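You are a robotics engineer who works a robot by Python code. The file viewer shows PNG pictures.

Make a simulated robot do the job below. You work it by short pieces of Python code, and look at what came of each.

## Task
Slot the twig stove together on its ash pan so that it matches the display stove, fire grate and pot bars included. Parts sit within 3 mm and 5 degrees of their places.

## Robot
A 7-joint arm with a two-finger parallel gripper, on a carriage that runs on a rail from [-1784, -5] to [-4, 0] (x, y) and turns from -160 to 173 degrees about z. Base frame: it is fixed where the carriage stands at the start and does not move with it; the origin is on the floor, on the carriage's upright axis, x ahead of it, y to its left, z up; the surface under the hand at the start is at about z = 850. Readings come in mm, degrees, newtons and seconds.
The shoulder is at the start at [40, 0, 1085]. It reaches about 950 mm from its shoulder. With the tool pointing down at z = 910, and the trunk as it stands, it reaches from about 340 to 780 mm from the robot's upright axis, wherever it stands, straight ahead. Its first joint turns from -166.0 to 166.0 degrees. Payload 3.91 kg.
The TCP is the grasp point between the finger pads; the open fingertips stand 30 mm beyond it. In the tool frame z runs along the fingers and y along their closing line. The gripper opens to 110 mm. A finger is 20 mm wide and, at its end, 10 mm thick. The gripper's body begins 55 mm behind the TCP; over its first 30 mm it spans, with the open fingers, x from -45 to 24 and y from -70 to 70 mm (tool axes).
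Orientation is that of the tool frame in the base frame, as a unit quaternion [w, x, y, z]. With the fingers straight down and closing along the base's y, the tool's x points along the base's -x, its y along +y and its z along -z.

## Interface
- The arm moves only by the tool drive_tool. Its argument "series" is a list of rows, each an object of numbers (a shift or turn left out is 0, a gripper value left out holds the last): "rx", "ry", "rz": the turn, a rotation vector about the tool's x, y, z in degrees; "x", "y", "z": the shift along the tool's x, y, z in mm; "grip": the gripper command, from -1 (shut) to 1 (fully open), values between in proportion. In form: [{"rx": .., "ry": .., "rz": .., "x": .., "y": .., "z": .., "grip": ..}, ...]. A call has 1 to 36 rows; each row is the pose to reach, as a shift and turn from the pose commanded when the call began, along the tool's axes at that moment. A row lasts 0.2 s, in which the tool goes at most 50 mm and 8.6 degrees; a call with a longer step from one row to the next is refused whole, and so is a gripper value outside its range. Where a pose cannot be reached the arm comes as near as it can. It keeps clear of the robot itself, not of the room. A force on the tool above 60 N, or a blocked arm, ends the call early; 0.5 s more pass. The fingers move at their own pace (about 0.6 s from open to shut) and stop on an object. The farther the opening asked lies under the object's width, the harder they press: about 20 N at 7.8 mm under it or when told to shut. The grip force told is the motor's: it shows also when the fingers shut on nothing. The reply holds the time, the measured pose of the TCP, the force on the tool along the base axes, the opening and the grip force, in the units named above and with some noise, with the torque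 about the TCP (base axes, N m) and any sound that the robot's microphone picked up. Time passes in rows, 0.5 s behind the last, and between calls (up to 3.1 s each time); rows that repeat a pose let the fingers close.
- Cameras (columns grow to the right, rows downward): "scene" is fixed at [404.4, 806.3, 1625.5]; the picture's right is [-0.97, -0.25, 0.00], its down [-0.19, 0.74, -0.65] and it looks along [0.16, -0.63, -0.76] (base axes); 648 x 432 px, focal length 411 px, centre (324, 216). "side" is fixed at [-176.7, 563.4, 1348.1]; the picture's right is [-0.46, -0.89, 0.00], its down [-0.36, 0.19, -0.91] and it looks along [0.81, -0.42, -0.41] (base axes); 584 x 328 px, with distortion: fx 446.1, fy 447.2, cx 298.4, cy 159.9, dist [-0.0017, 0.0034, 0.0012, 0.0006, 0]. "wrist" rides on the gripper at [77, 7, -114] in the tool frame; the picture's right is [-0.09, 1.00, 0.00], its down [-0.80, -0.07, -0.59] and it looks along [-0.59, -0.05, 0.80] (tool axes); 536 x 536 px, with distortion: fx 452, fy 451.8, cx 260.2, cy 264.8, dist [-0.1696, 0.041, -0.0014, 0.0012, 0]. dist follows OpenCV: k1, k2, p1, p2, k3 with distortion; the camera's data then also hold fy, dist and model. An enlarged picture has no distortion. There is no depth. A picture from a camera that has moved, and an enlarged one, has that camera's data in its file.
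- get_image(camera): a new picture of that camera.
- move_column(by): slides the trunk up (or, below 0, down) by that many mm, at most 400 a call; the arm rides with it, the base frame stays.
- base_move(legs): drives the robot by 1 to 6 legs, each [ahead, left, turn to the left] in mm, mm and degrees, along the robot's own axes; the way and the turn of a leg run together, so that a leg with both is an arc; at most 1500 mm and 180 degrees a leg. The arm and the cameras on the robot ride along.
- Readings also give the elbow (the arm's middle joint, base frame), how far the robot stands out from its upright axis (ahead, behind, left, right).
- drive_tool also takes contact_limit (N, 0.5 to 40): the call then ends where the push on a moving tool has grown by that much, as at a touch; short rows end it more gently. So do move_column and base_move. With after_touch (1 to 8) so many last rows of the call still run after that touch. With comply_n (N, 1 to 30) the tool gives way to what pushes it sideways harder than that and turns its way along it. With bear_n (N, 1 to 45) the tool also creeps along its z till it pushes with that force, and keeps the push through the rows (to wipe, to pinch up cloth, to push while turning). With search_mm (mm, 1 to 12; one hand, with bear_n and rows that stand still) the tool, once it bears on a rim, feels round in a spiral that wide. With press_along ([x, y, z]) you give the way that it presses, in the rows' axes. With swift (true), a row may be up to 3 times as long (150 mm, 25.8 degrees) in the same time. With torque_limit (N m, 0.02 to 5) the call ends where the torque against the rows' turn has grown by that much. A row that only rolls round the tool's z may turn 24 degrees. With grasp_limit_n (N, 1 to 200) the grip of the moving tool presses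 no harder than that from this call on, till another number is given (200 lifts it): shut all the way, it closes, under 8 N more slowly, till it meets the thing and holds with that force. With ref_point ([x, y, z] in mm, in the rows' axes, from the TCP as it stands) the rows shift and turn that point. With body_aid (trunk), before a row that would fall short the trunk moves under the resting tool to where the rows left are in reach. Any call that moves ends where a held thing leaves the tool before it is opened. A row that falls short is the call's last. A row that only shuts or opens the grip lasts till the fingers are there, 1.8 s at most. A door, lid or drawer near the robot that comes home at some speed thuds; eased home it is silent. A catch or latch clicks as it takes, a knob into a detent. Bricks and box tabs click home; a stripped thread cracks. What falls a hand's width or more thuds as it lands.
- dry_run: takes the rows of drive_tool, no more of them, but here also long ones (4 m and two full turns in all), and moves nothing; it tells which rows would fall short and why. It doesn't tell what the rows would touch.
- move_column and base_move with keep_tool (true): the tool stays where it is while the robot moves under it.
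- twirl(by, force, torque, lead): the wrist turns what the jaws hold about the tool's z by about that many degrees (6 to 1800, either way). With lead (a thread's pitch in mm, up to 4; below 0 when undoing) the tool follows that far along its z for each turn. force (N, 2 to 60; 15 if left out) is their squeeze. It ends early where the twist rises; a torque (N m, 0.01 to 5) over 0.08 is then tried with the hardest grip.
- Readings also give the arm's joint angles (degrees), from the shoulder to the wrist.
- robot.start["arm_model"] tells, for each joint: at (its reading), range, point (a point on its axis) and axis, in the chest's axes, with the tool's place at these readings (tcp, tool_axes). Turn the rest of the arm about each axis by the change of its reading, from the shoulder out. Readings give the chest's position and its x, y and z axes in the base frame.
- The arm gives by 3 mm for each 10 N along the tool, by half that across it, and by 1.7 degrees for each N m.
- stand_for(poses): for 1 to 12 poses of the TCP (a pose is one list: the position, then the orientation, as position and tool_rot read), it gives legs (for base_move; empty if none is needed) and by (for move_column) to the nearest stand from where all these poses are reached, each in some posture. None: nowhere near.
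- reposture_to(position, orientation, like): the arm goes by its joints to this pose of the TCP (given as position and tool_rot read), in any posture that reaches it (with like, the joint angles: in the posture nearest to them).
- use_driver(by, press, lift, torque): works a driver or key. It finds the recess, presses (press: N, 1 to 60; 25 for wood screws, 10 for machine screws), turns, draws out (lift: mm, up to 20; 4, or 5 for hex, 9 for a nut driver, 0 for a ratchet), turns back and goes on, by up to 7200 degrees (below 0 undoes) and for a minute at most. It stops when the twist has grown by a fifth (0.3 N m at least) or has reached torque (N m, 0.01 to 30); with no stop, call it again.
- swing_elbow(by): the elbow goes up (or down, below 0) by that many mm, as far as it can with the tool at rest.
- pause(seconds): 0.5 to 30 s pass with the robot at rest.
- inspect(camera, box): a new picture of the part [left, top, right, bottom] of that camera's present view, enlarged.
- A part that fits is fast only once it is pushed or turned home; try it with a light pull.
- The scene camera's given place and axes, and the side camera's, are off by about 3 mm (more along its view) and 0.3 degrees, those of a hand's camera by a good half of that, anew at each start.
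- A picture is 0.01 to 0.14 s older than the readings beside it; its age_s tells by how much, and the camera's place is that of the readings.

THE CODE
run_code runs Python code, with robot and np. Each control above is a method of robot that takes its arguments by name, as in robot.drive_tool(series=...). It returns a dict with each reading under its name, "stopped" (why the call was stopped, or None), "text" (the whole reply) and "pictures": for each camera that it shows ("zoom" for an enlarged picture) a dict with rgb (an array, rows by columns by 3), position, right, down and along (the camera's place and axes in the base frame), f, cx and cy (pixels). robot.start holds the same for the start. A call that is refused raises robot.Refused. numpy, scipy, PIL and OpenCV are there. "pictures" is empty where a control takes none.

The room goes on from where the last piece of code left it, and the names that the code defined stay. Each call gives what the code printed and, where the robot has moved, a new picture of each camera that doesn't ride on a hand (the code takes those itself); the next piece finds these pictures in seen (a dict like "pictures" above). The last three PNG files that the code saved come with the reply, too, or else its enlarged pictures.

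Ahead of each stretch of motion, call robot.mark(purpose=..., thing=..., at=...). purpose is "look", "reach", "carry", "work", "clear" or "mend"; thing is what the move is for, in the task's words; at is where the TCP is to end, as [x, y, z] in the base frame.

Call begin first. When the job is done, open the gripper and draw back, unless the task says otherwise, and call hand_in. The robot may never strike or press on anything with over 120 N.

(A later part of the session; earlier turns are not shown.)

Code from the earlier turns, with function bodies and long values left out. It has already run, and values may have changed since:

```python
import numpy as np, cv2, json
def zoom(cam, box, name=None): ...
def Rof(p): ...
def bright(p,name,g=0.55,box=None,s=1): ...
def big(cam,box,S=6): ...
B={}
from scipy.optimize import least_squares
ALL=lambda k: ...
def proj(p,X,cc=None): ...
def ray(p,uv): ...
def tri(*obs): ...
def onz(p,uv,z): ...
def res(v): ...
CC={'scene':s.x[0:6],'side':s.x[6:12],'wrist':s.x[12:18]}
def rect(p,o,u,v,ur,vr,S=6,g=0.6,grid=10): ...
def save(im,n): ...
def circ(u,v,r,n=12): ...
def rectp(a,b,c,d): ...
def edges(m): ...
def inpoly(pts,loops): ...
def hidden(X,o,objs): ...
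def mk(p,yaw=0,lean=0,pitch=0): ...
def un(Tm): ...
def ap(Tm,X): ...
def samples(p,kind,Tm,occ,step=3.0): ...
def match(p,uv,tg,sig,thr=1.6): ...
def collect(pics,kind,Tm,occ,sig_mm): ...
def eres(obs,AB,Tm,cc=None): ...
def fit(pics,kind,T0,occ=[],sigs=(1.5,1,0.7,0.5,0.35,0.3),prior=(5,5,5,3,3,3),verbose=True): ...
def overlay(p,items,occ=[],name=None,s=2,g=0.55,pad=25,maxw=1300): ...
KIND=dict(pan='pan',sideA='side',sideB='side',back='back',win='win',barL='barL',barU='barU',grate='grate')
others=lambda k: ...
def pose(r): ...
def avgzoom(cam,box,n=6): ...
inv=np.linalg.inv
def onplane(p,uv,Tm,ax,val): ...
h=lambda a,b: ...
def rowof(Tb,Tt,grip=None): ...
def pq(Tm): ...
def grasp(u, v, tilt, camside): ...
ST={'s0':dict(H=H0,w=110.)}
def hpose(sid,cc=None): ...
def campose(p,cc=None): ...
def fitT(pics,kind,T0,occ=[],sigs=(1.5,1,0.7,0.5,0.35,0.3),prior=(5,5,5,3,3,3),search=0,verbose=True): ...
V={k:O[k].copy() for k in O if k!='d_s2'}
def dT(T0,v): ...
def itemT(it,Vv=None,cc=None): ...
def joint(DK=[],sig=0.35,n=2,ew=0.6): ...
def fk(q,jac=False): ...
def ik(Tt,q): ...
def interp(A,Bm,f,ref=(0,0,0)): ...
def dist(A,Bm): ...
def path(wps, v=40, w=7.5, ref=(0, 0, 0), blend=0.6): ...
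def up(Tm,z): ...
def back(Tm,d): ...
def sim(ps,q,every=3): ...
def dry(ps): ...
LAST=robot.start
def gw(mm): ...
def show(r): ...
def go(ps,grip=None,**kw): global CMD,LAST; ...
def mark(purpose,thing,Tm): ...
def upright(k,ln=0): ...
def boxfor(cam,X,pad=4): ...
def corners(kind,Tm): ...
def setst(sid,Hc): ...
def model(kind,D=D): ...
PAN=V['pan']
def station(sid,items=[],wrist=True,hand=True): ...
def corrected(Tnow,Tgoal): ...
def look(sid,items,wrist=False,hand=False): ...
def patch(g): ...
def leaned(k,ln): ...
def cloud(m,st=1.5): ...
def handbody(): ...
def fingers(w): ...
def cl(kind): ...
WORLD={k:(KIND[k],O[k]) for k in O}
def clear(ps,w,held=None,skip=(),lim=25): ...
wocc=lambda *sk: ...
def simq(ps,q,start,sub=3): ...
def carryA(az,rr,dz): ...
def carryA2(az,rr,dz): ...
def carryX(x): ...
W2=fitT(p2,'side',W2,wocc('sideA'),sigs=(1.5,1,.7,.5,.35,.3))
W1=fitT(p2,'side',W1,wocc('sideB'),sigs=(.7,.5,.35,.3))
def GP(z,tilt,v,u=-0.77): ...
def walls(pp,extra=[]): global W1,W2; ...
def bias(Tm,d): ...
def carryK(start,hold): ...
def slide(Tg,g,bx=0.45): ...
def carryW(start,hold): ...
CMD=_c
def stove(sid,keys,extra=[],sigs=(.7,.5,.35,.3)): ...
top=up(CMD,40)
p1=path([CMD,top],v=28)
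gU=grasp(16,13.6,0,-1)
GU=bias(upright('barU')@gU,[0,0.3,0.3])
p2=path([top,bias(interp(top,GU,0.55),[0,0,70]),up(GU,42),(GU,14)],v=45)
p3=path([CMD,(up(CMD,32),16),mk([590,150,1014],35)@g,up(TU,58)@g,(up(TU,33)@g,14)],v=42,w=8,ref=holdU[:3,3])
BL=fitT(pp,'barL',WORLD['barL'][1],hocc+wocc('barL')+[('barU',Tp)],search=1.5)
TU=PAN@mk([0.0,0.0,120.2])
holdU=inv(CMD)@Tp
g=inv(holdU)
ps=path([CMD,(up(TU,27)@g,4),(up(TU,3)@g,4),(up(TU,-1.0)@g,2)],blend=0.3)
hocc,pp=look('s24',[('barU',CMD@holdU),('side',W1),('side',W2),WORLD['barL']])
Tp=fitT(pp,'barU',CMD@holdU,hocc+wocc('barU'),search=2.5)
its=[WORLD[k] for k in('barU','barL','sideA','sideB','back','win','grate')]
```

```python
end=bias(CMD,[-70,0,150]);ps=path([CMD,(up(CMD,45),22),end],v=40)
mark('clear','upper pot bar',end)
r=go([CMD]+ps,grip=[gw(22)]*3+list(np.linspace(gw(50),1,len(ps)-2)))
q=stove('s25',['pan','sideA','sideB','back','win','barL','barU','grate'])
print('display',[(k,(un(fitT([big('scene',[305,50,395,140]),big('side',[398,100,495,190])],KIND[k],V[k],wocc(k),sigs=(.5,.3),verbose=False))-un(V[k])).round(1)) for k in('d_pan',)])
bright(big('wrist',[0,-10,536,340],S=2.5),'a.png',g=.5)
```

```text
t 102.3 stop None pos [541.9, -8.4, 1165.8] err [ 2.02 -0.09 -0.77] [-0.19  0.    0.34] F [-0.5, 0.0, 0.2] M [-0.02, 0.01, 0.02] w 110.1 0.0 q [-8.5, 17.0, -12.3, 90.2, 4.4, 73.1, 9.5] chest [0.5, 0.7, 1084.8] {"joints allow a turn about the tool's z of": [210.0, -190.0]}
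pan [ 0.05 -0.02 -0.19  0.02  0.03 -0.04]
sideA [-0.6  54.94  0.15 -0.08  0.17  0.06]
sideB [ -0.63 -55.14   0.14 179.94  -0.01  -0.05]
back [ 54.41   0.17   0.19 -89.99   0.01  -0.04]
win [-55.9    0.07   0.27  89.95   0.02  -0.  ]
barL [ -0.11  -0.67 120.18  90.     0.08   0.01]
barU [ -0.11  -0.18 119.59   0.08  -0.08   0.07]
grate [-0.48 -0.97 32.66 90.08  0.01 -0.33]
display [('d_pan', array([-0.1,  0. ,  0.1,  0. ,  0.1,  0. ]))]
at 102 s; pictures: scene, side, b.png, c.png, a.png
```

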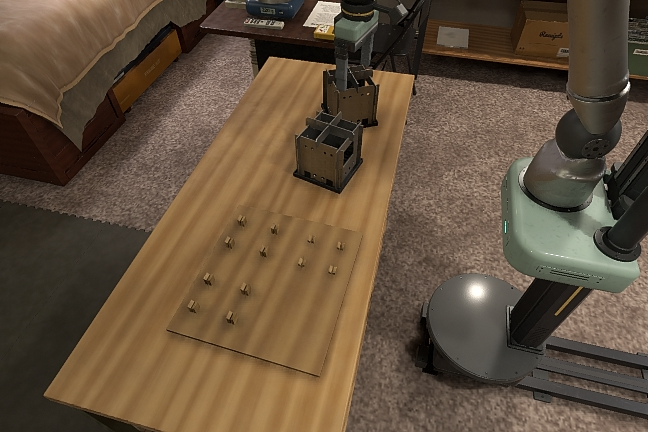

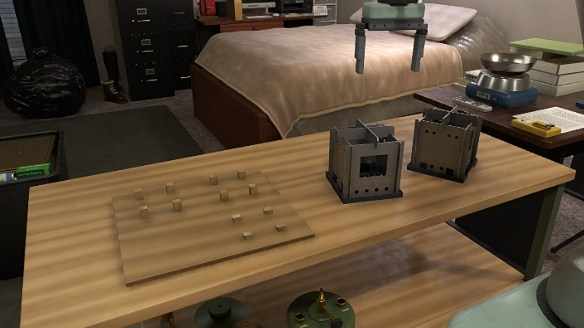

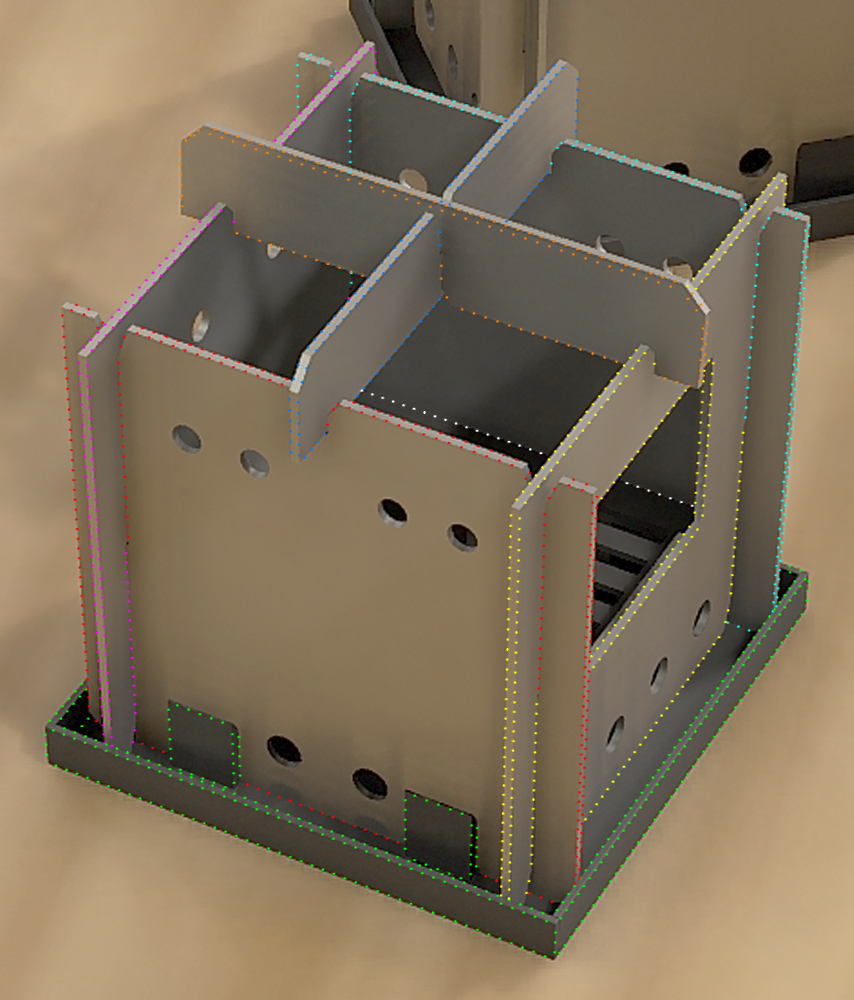

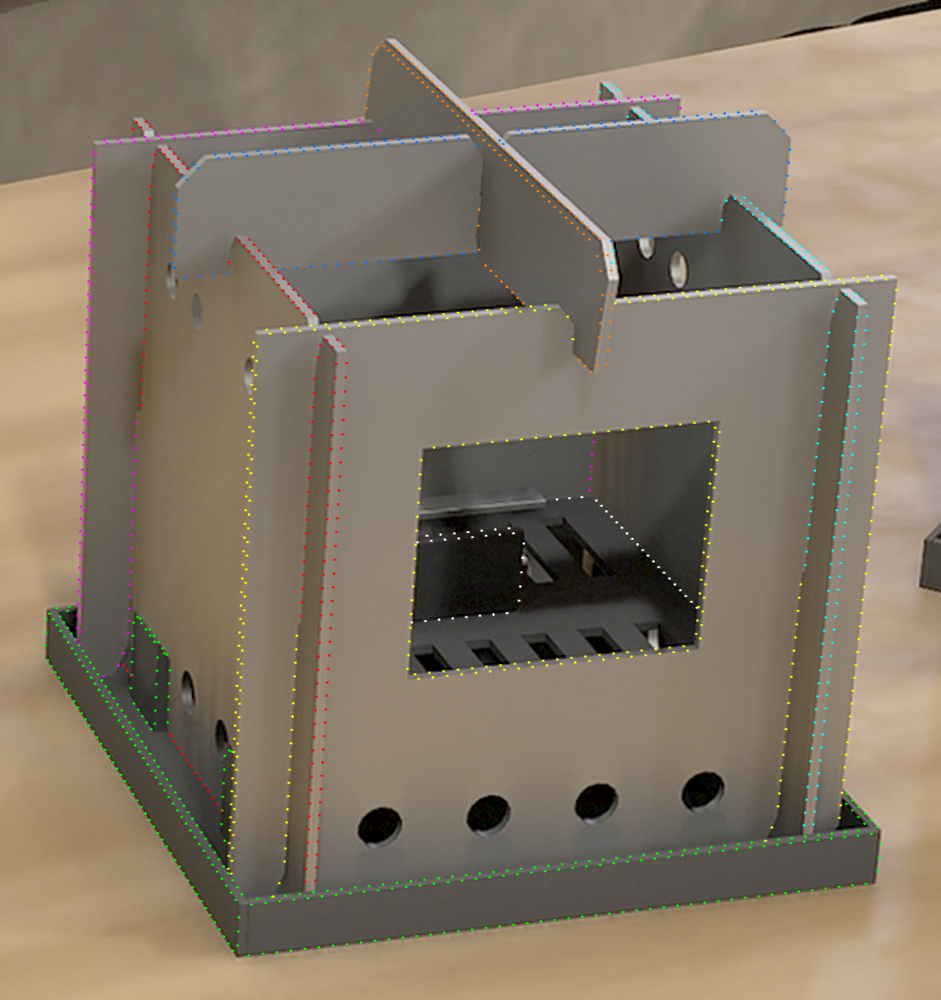

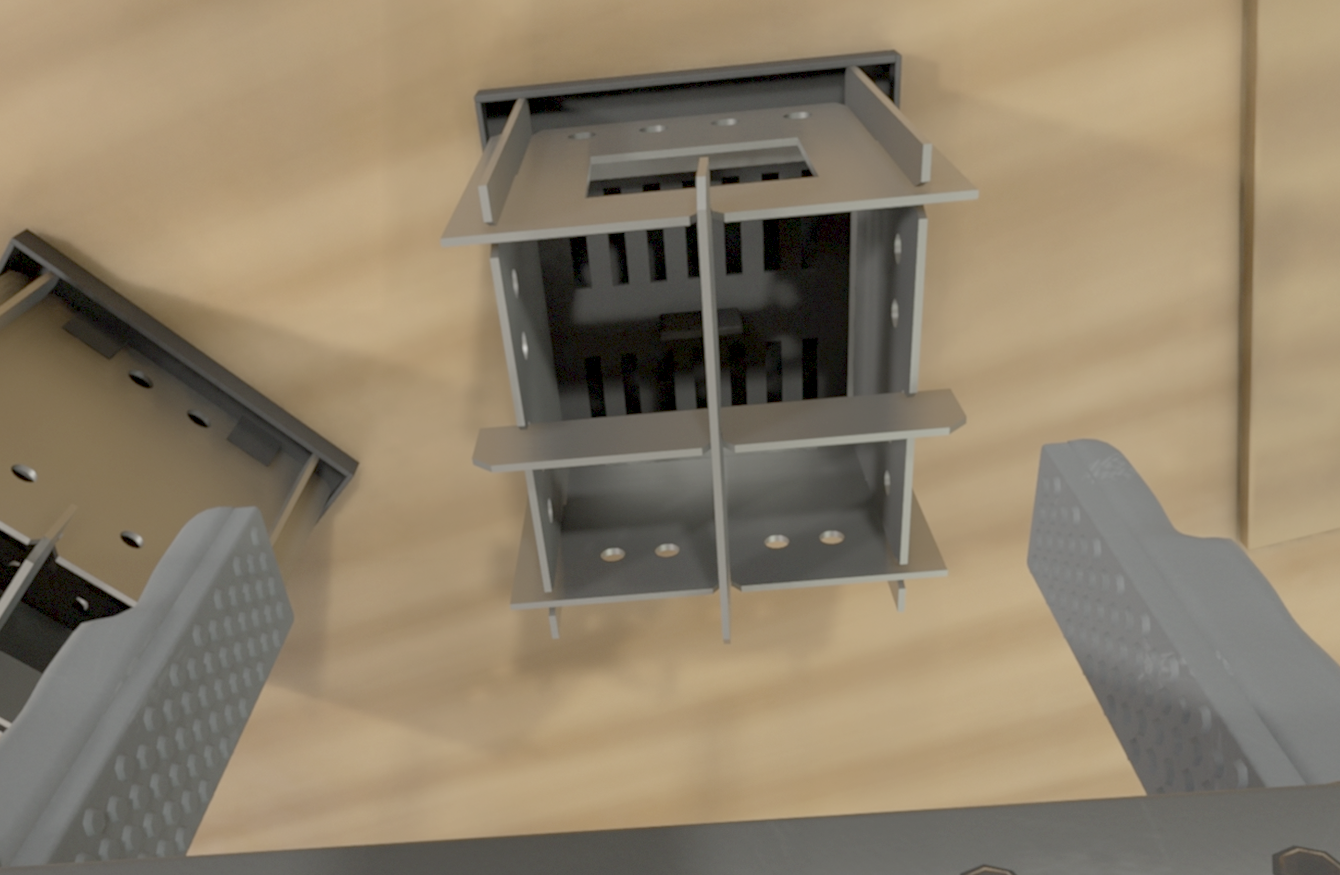

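```python
B['wr_s25']=big('wrist',[170,0,400,260],S=5);B['wr_s25']['id']='s25'
hocc=[(('hand',110),ST['s25']['H'])]
# tie the wrist view to the stove through the walls
ks=['pan','sideA','sideB','back','win','barL'];CC['s25']=np.zeros(6)
for sg in(1.0,.7,.5,.3,.2):
    ob={k:collect(['wr_s25'],*WORLD[k],hocc+wocc(k),sg) for k in ks}
    CC['s25']=least_squares(lambda x:np.r_[np.concatenate([eres(ob[k],edges(model(WORLD[k][0])),WORLD[k][1],{**CC,'s25':x}) for k in ks]),x/[1,1,1,.3,.3,.3]],CC['s25'],loss='cauchy',f_scale=1+3*sg).x
print(CC['s25'])
res=[]
for ln in(-3,0,2,3,4,5,6):
    Tm=fitT(q+['wr_s25'],'barU',PAN@mk([-0.1,0.5,120.2],0,ln),hocc+wocc('barU'),sigs=(.4,.3,.2,.2),prior=(5,5,5,10,10,10));print(ln,un(inv(PAN)@Tm));res.append(Tm)
Tm=res[4];its=[('barU',Tm),WORLD['barL']];oc=hocc+wocc('barU','barL')
overlay(q[0],its,oc,name='a.png',s=3.5);overlay(q[1],its,oc,name='b.png',s=3.5);overlay('wr_s25',its+[WORLD['win'],WORLD['back']],hocc+wocc('barU','barL','win','back'),name='c.png');
```

```text
[ 0.85 -0.74  0.56 -0.03  0.11  0.06]
barU [594.68  -3.83 973.91 -14.16  -0.4    0.06] moved [-0.6   1.15  0.97  2.54 -0.58  0.12] n [(98, 140), (66, 119), (93, 148)] mad [0.14, 0.14, 0.18]
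-3 [ -0.96   1.46 121.17   0.12  -0.4    0.06]
barU [594.93  -4.96 972.94 -14.13  -0.29   0.  ] moved [-0.34  0.02  0.   -0.27  0.08  0.15] n [(97, 139), (69, 117), (55, 148)] mad [0.07, 0.06, 0.09]
0 [ -0.44   0.44 120.2    0.15  -0.28   0.01]
barU [594.95  -3.78 973.91 -14.17   4.61   0.07] moved [-0.33  1.2   0.97  2.55 -0.57  0.12] n [(137, 141), (112, 119), (45, 144)] mad [0.12, 0.14, 0.24]
2 [ -0.71   1.59 121.17   0.11   4.61   0.07]
barU [595.25  -4.87 972.95 -14.15   4.83   0.05] moved [-0.03  0.11  0.01  1.8  -0.4   0.14] n [(135, 139), (115, 118), (144, 146)] mad [0.06, 0.03, 0.15]
3 [ -0.15   0.6  120.21   0.14   4.84   0.05]
barU [595.25  -4.87 972.95 -14.15   4.83   0.05] moved [-0.03  0.11  0.01  0.83 -0.16  0.14] n [(135, 139), (115, 118), (144, 146)] mad [0.06, 0.03, 0.15]
4 [ -0.15   0.6  120.21   0.14   4.84   0.05]
barU [595.25  -4.87 972.95 -14.15   4.83   0.05] moved [-0.03  0.11  0.01 -0.14  0.09  0.14] n [(135, 139), (115, 118), (144, 146)] mad [0.06, 0.03, 0.15]
5 [ -0.15   0.6  120.21   0.14   4.84   0.05]
barU [595.25  -4.87 972.95 -14.15   4.83   0.05] moved [-0.03  0.11  0.01 -1.11  0.34  0.14] n [(135, 139), (115, 118), (144, 146)] mad [0.06, 0.03, 0.15]
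6 [ -0.15   0.6  120.21   0.14   4.84   0.05]
at 102 s; pictures: a.png, b.png, c.png
```

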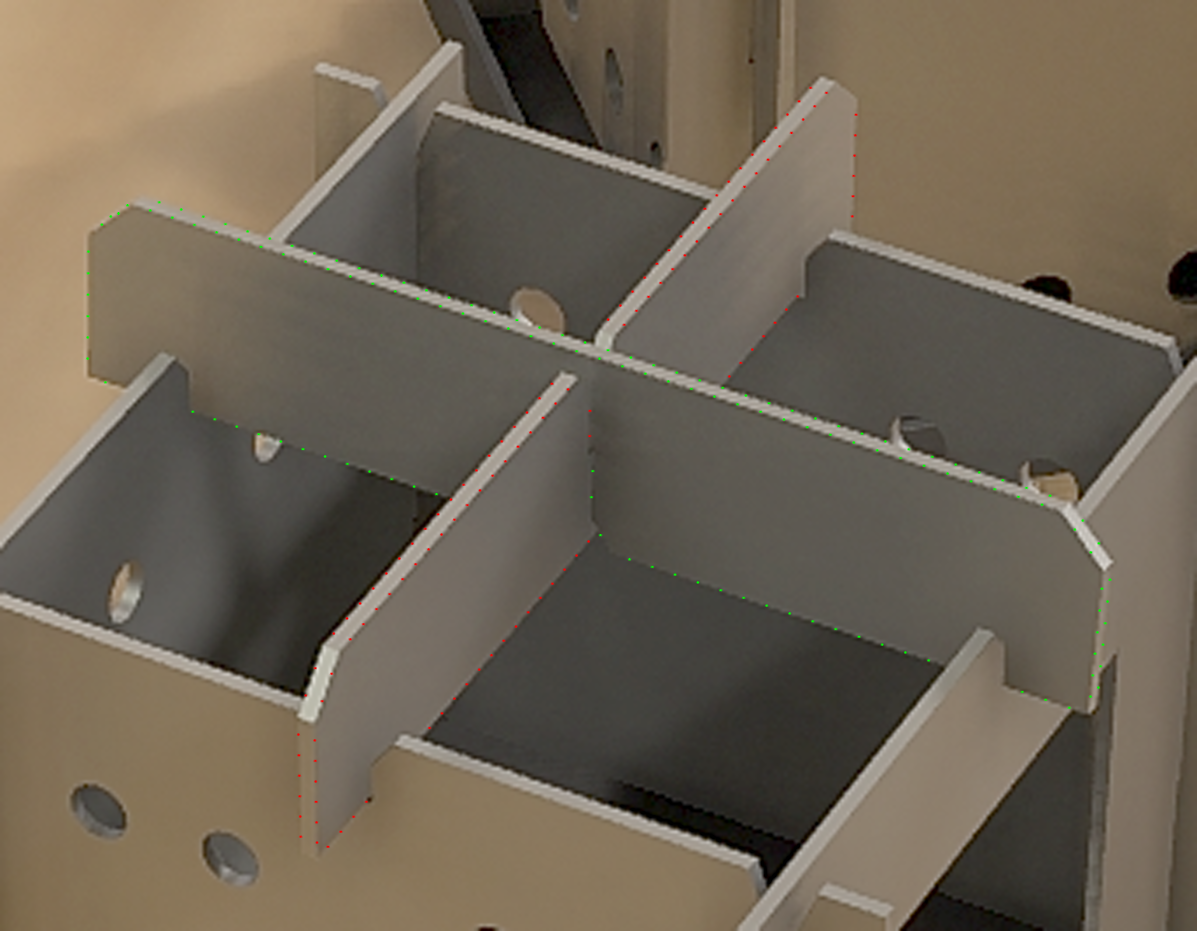

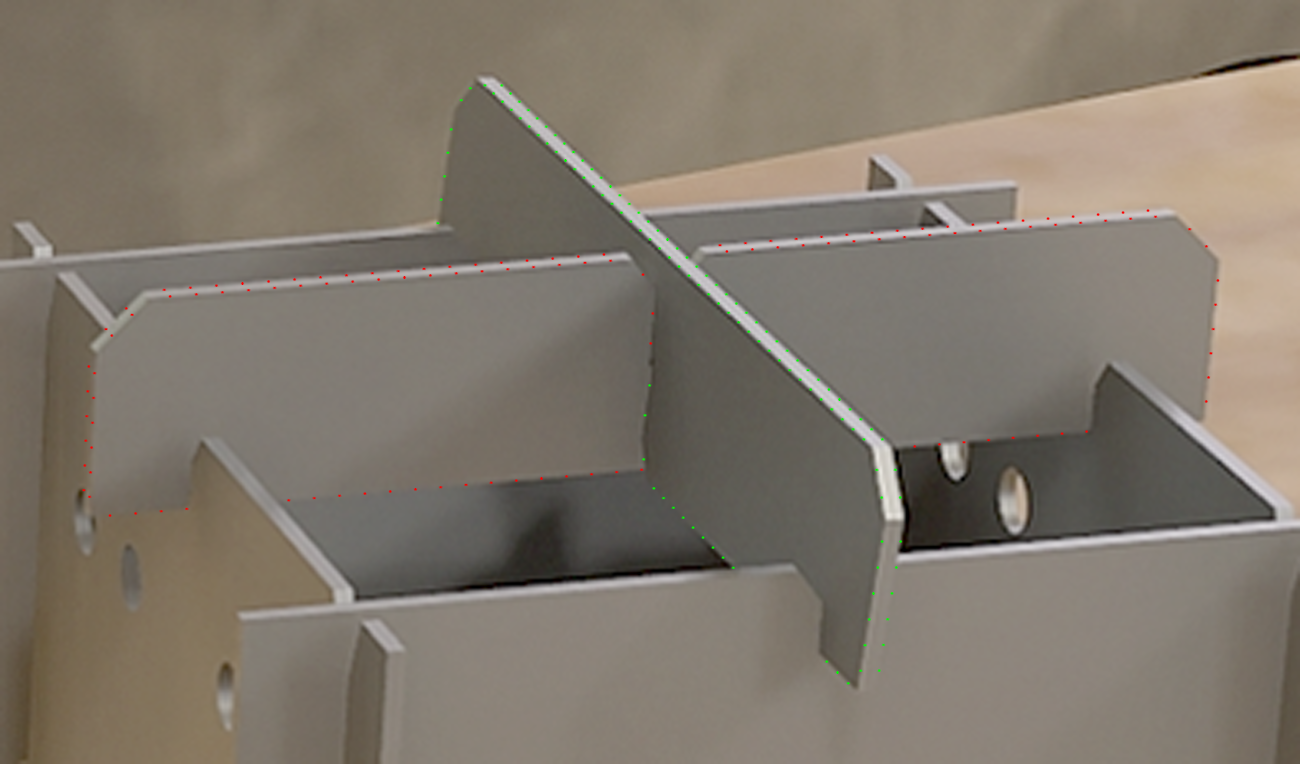

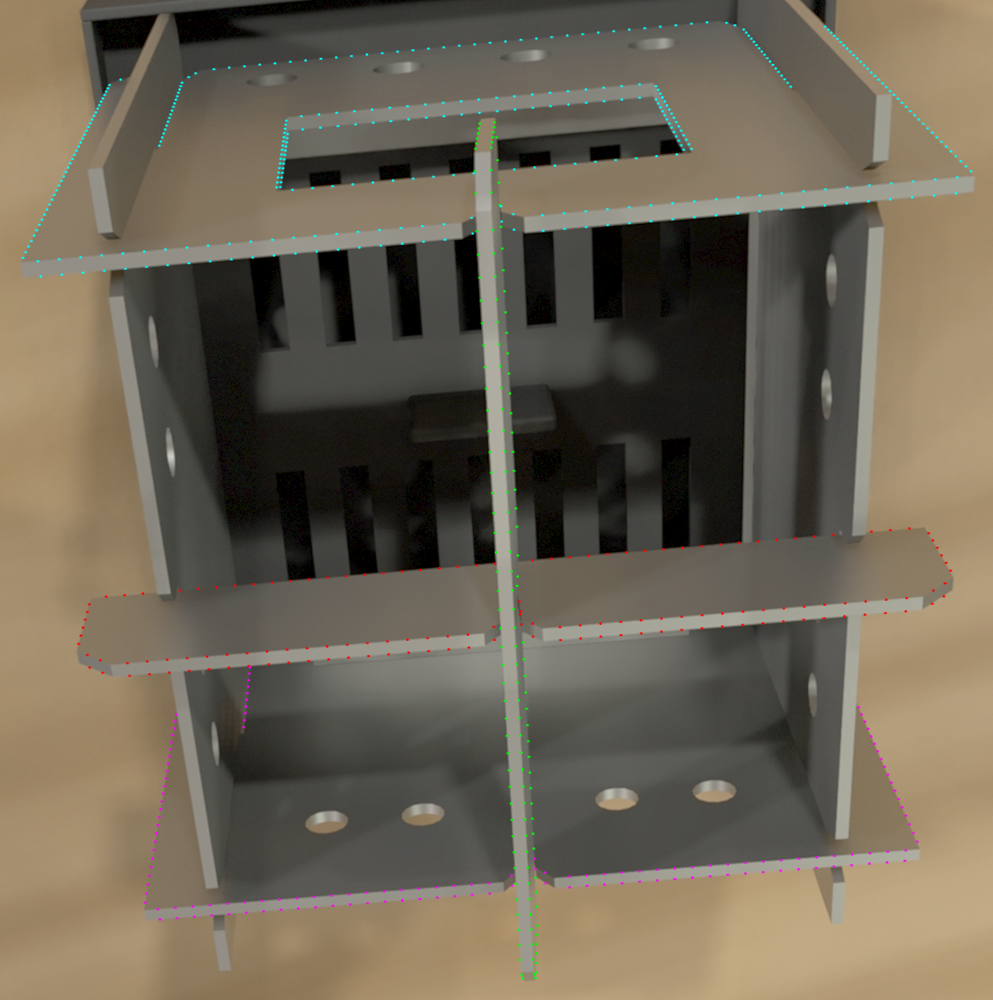

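```python
WORLD['barU']=('barU',res[4])
GM=bias(PAN@mk([0,0.3,120.2])@grasp(19,15,0,-1),[-0.5,0.1,0])
ps=path([CMD,up(GM,42),(GM,14)],v=42)
mark('mend','upper pot bar',GM)
n=len(ps);r=go(ps,grip=list(np.linspace(gw(85),gw(18),4))+[gw(18)]*(n-4))
hocc,pp=look('s26',[WORLD['barU'],WORLD['barL']],wrist=True,hand=True)
Hc=fitT(pp,('handE',ST['s26']['w']),ST['s26']['H'],wocc(),search=3,prior=(5,5,5,.1,.1,.1));print('pad centre in pan frame',ap(inv(PAN)@Hc,[0,0,20]))
def tie(sid,ks):
    for sg in(1.0,.7,.5,.3,.2):
        ob={k:collect(['wr_'+sid],*WORLD[k],hocc+wocc(k),sg) for k in ks};ob={k:o for k,o in ob.items() if o}
        CC[sid]=least_squares(lambda x:np.r_[np.concatenate([eres(ob[k],edges(model(WORLD[k][0])),WORLD[k][1],{**CC,sid:x}) for k in ob]),x/[1,1,1,.3,.3,.3]],CC[sid],loss='cauchy',f_scale=1+3*sg).x
setst('s26',Hc);tie('s26',['sideA','sideB','back','win','barL']);print('by wrist',ap(inv(PAN)@hpose('s26'),[0,0,20]))
overlay('wr_s26',[WORLD[k] for k in('barU','barL','sideA','sideB','back')]+[(('handE',ST['s26']['w']),hpose('s26'))],name='a.png');overlay(pp[1],[WORLD['barU'],WORLD['barL'],(('handE',ST['s26']['w']),Hc)],name='b.png');
```

```text
t 104.2 stop None pos [613.1, -9.5, 1016.8] err [-0.13  0.28 -1.14] [ 0.11 -0.13  0.15] F [-0.8, -0.2, -0.2] M [0.01, -0.02, 0.0] w 17.7 0.2 q [-7.5, 35.0, -12.4, 86.9, 8.4, 58.9, 7.0] chest [0.4, 0.7, 1084.7] {"joints allow a turn about the tool's z of": [200.0, -220.0]}
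('handE', 17.7) [ 613.46  -10.05 1018.89  -13.96    0.09  179.9 ] moved [ 0.03 -0.24  1.26  0.02 -0.06  0.21] n [(211, 212), (264, 269)] mad [0.24, 0.35]
pad centre in pan frame [ 18.81   0.11 146.15]
by wrist [ 18.66   0.01 145.4 ]
at 104 s; pictures: scene, side, a.png, b.png
```

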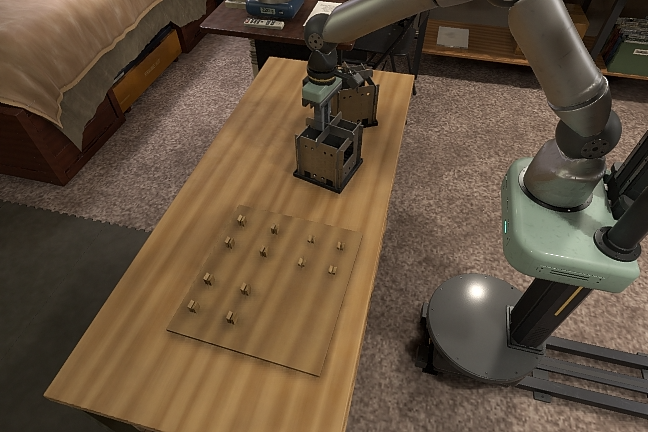

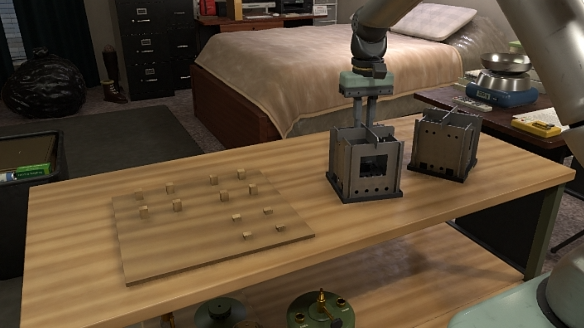

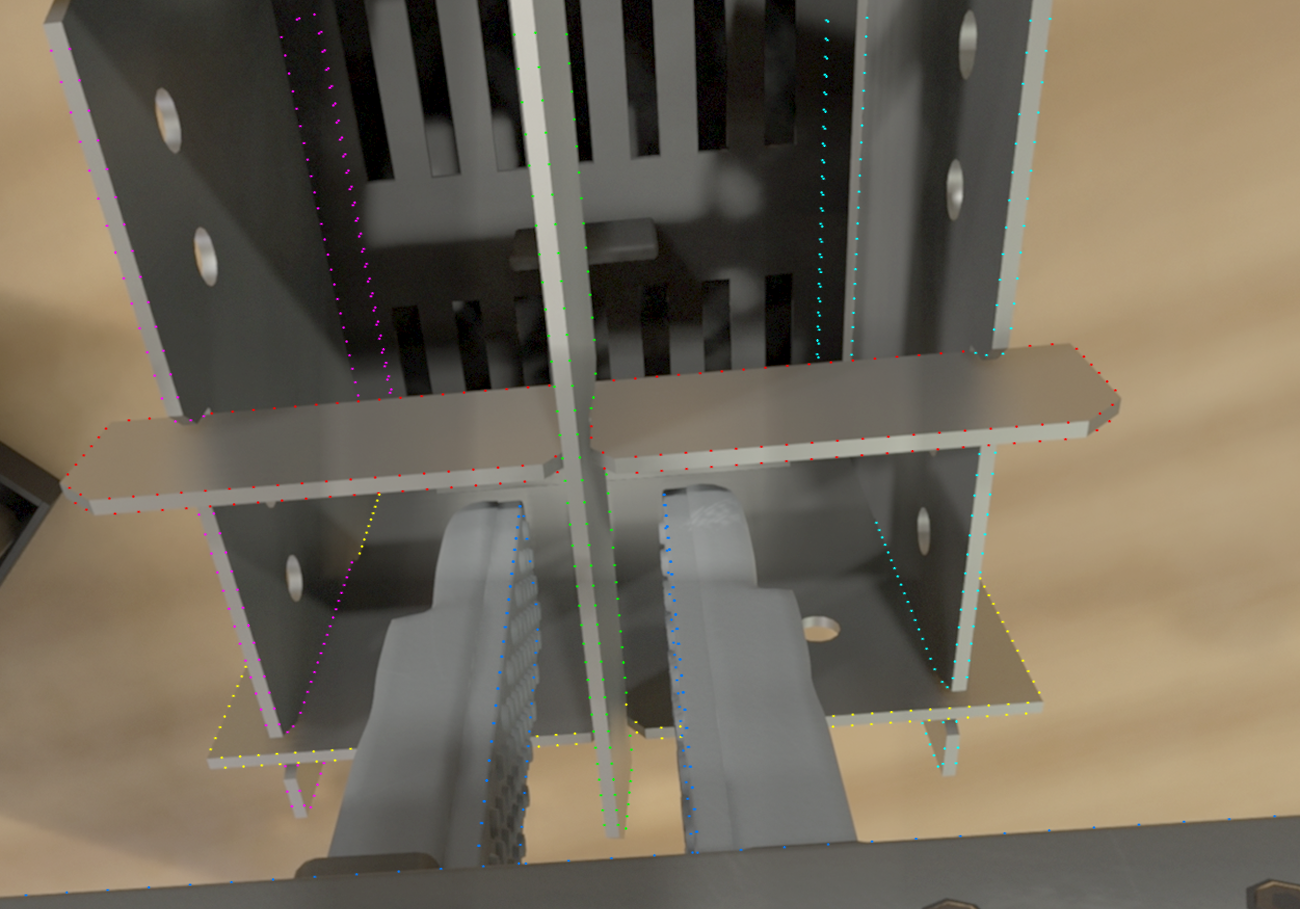

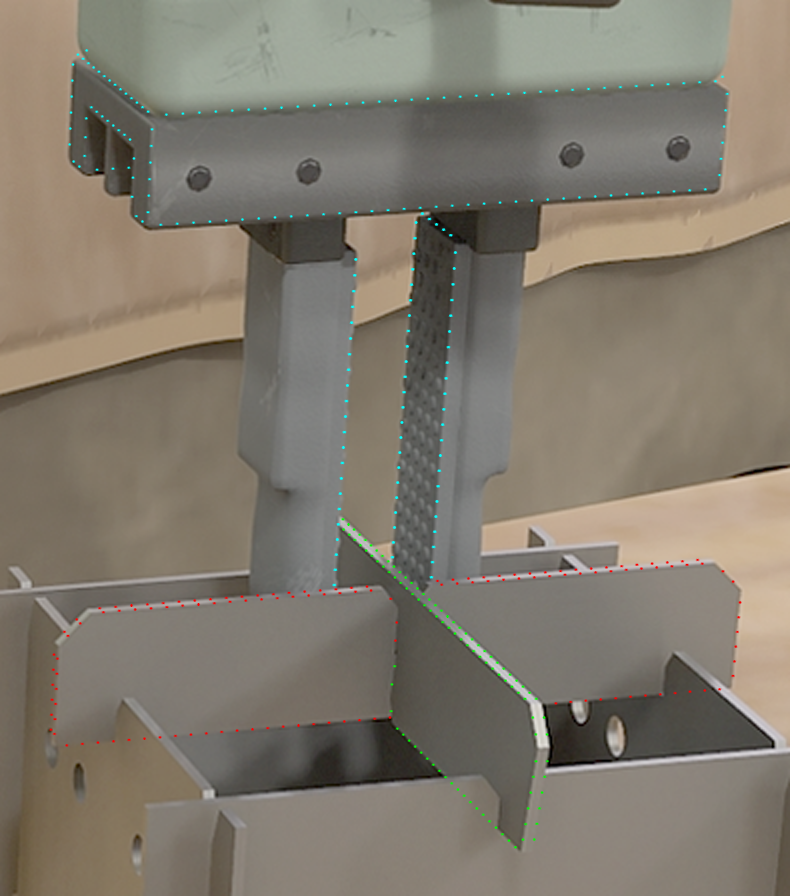

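```python
G2=bias(CMD,PAN[:3,1]*0.6)
mark('mend','upper pot bar',G2)
r=go([interp(CMD,G2,f) for f in(.4,.7,.9,1)],grip=[gw(w) for w in(14,10,6.3,2.8)])
def barfit(pp,hocc):
    best=None
    for ln in(-4,-2,0,1.5,3,4.8):
        for v in(-0.3,0.6):
            Tm=fitT(pp,'barU',PAN@mk([-0.15,v,120.2],0.1,ln),hocc+wocc('barU'),sigs=(.4,.3,.2),prior=(5,5,.1,10,10,10),verbose=False)
            ob=collect(pp,'barU',Tm,hocc+wocc('barU'),.2);sc=(np.abs(eres(ob,edges(model('barU')),Tm))<.4).sum()/sum(o[6] for o in ob)
            if best is None or sc>best[0]: best=(sc,Tm)
    WORLD['barU']=('barU',best[1]);print('barU',un(inv(PAN)@best[1]),'inliers',round(best[0],2))
    Tl=fitT(pp,'barL',WORLD['barL'][1],hocc+wocc('barL'),search=1.5,prior=(5,5,5,10,10,10));WORLD['barL']=('barL',Tl);print('barL',un(inv(PAN)@Tl))
    its=[WORLD['barU'],WORLD['barL']];oc=hocc+wocc('barU','barL');overlay(pp[0],its,oc,name='a.png',s=3.5);overlay(pp[1],its,oc,name='b.png',s=3.5)
hocc,pp=look('s27',[WORLD['barU'],WORLD['barL']],wrist=True)
barfit(pp,hocc);bright(B['wr_s27'],'c.png')
```

```text
t 106.5 stop None pos [613.0, -9.5, 1016.9] err [-0.38 -0.3  -1.04] [ 0.11 -0.13  0.15] F [0.6, -0.2, 0.9] M [-0.02, -0.02, 0.0] w 8.8 0.1 q [-7.5, 35.0, -12.4, 86.9, 8.4, 58.9, 7.0] chest [0.4, 0.7, 1084.7] {"joints allow a turn about the tool's z of": [200.0, -220.0]}
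barU [ -0.14   0.58 120.19   0.1    4.88   0.08] inliers 0.93
barL [594.98  -6.13 972.9   75.73   0.11  -0.02] moved [-0.   -0.02 -0.01  0.04  0.03  0.02] n [(121, 121), (125, 126)] mad [0.04, 0.12]
barL [ -0.1   -0.68 120.16  90.01   0.12  -0.03]
at 107 s; pictures: scene, side, a.png, b.png, c.png
```

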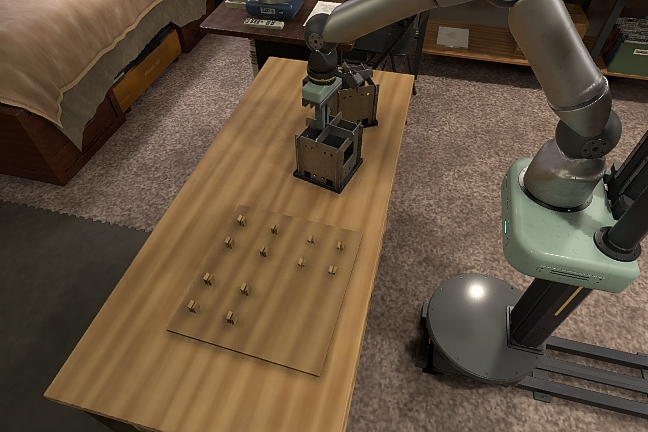

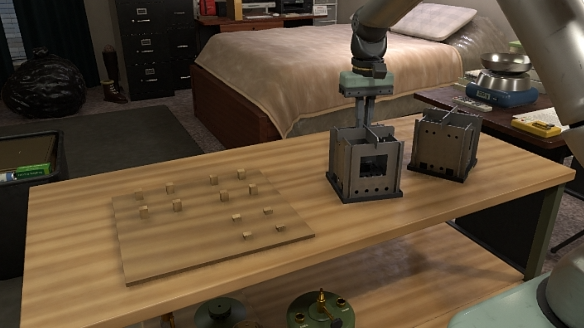

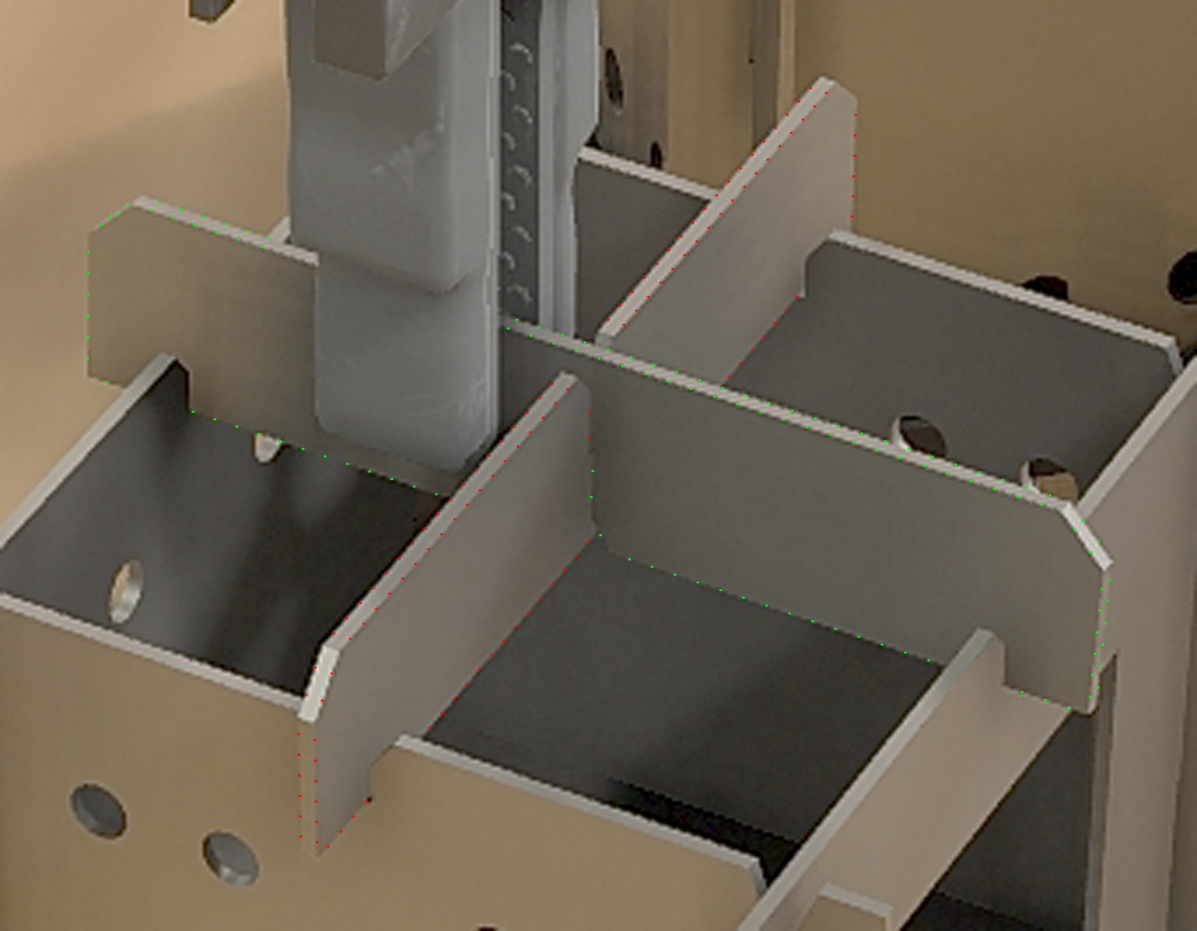

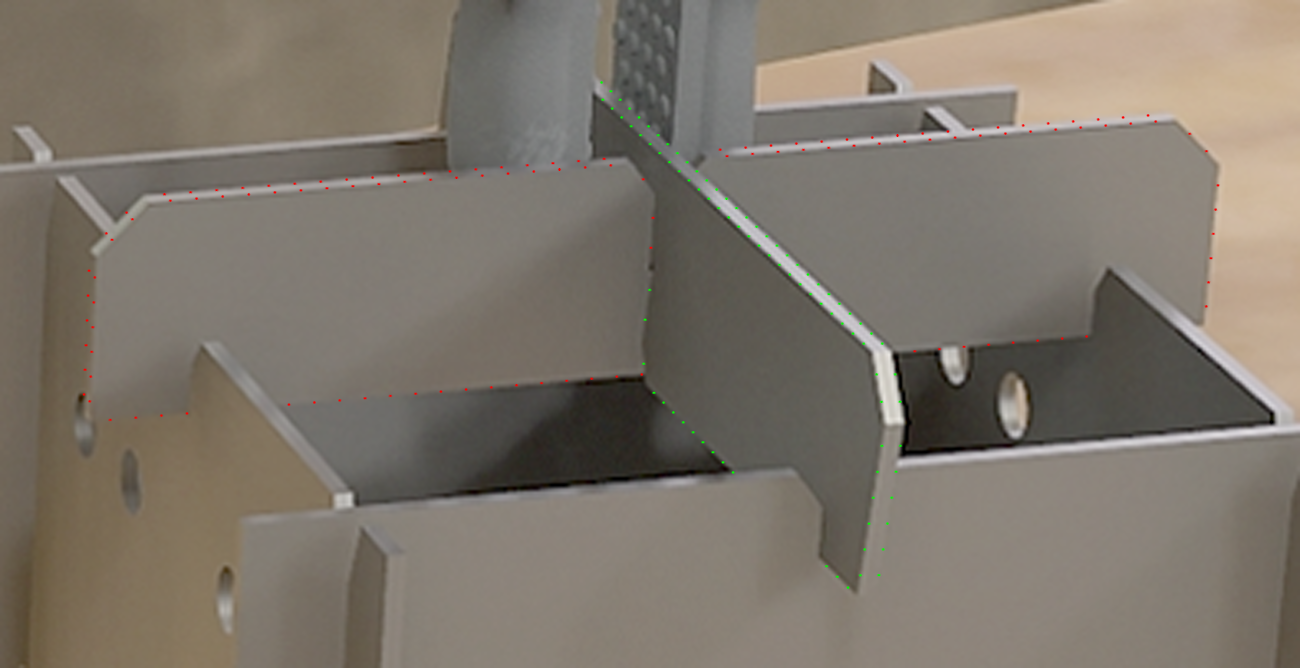

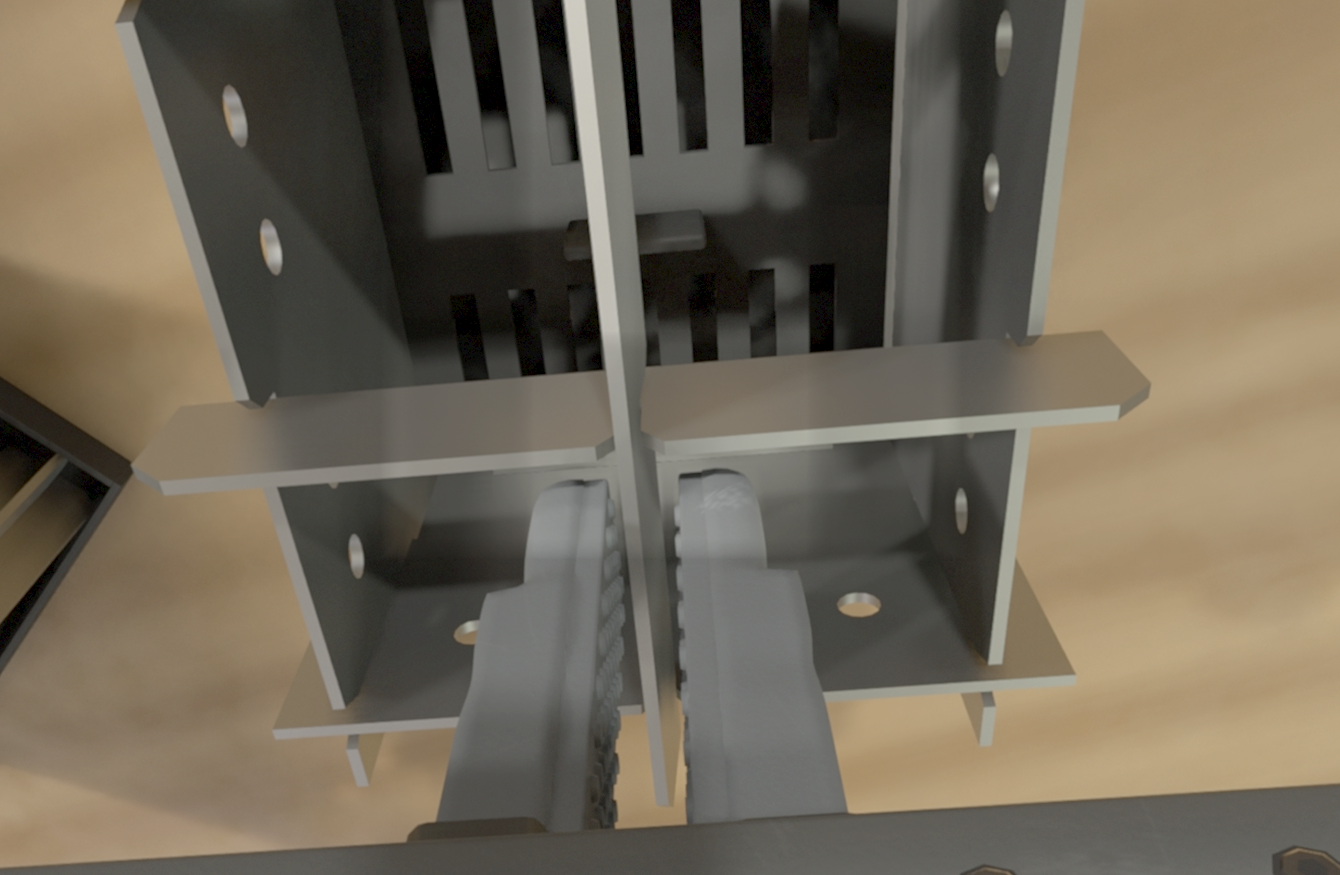

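```python
print(LAST['text'])
hocc,pp=look('s28',[WORLD['barU'],WORLD['barL']],wrist=True)
barfit(pp,hocc);bright(B['wr_s28'],'c.png')
```

```text
time: 106.5
position: [613.0, -9.5, 1016.9]
tool_rot: [0.001, 0.123, 0.992, 0.001]
wrist_force: [0.6, -0.2, 0.9]
torque: [-0.02, -0.02, 0.0]
gripper_width: 8.8
grip_force: 0.1
joint angles: [-7.5, 35.0, -12.4, 86.9, 8.4, 58.9, 7.0]
elbow: [287.6, 25.3, 1380.1]
joints allow a turn about the tool's z of: [200.0, -220.0]
trunk travel left (down, up): [-530.0, 60.0]
robot x, y, heading: [2.5, -0.9, 0.0]
stands out: [661.0, 1994.0, 244.0, 209.0]
chest position: [0.4, 0.7, 1084.7]
chest axes: [[1.0, 0.0, 0.0], [0.0, 1.0, 0.0], [0.0, 0.0, 1.0]]
barU [ -0.14   0.58 120.19   0.09   4.87   0.08] inliers 0.93
barL [594.98  -6.13 972.9   75.73   0.11  -0.02] moved [-0.  0.  0. -0. -0. -0.] n [(121, 121), (126, 126)] mad [0.04, 0.12]
barL [ -0.1   -0.68 120.16  90.01   0.11  -0.03]
at 107 s; pictures: a.png, b.png, c.png
```

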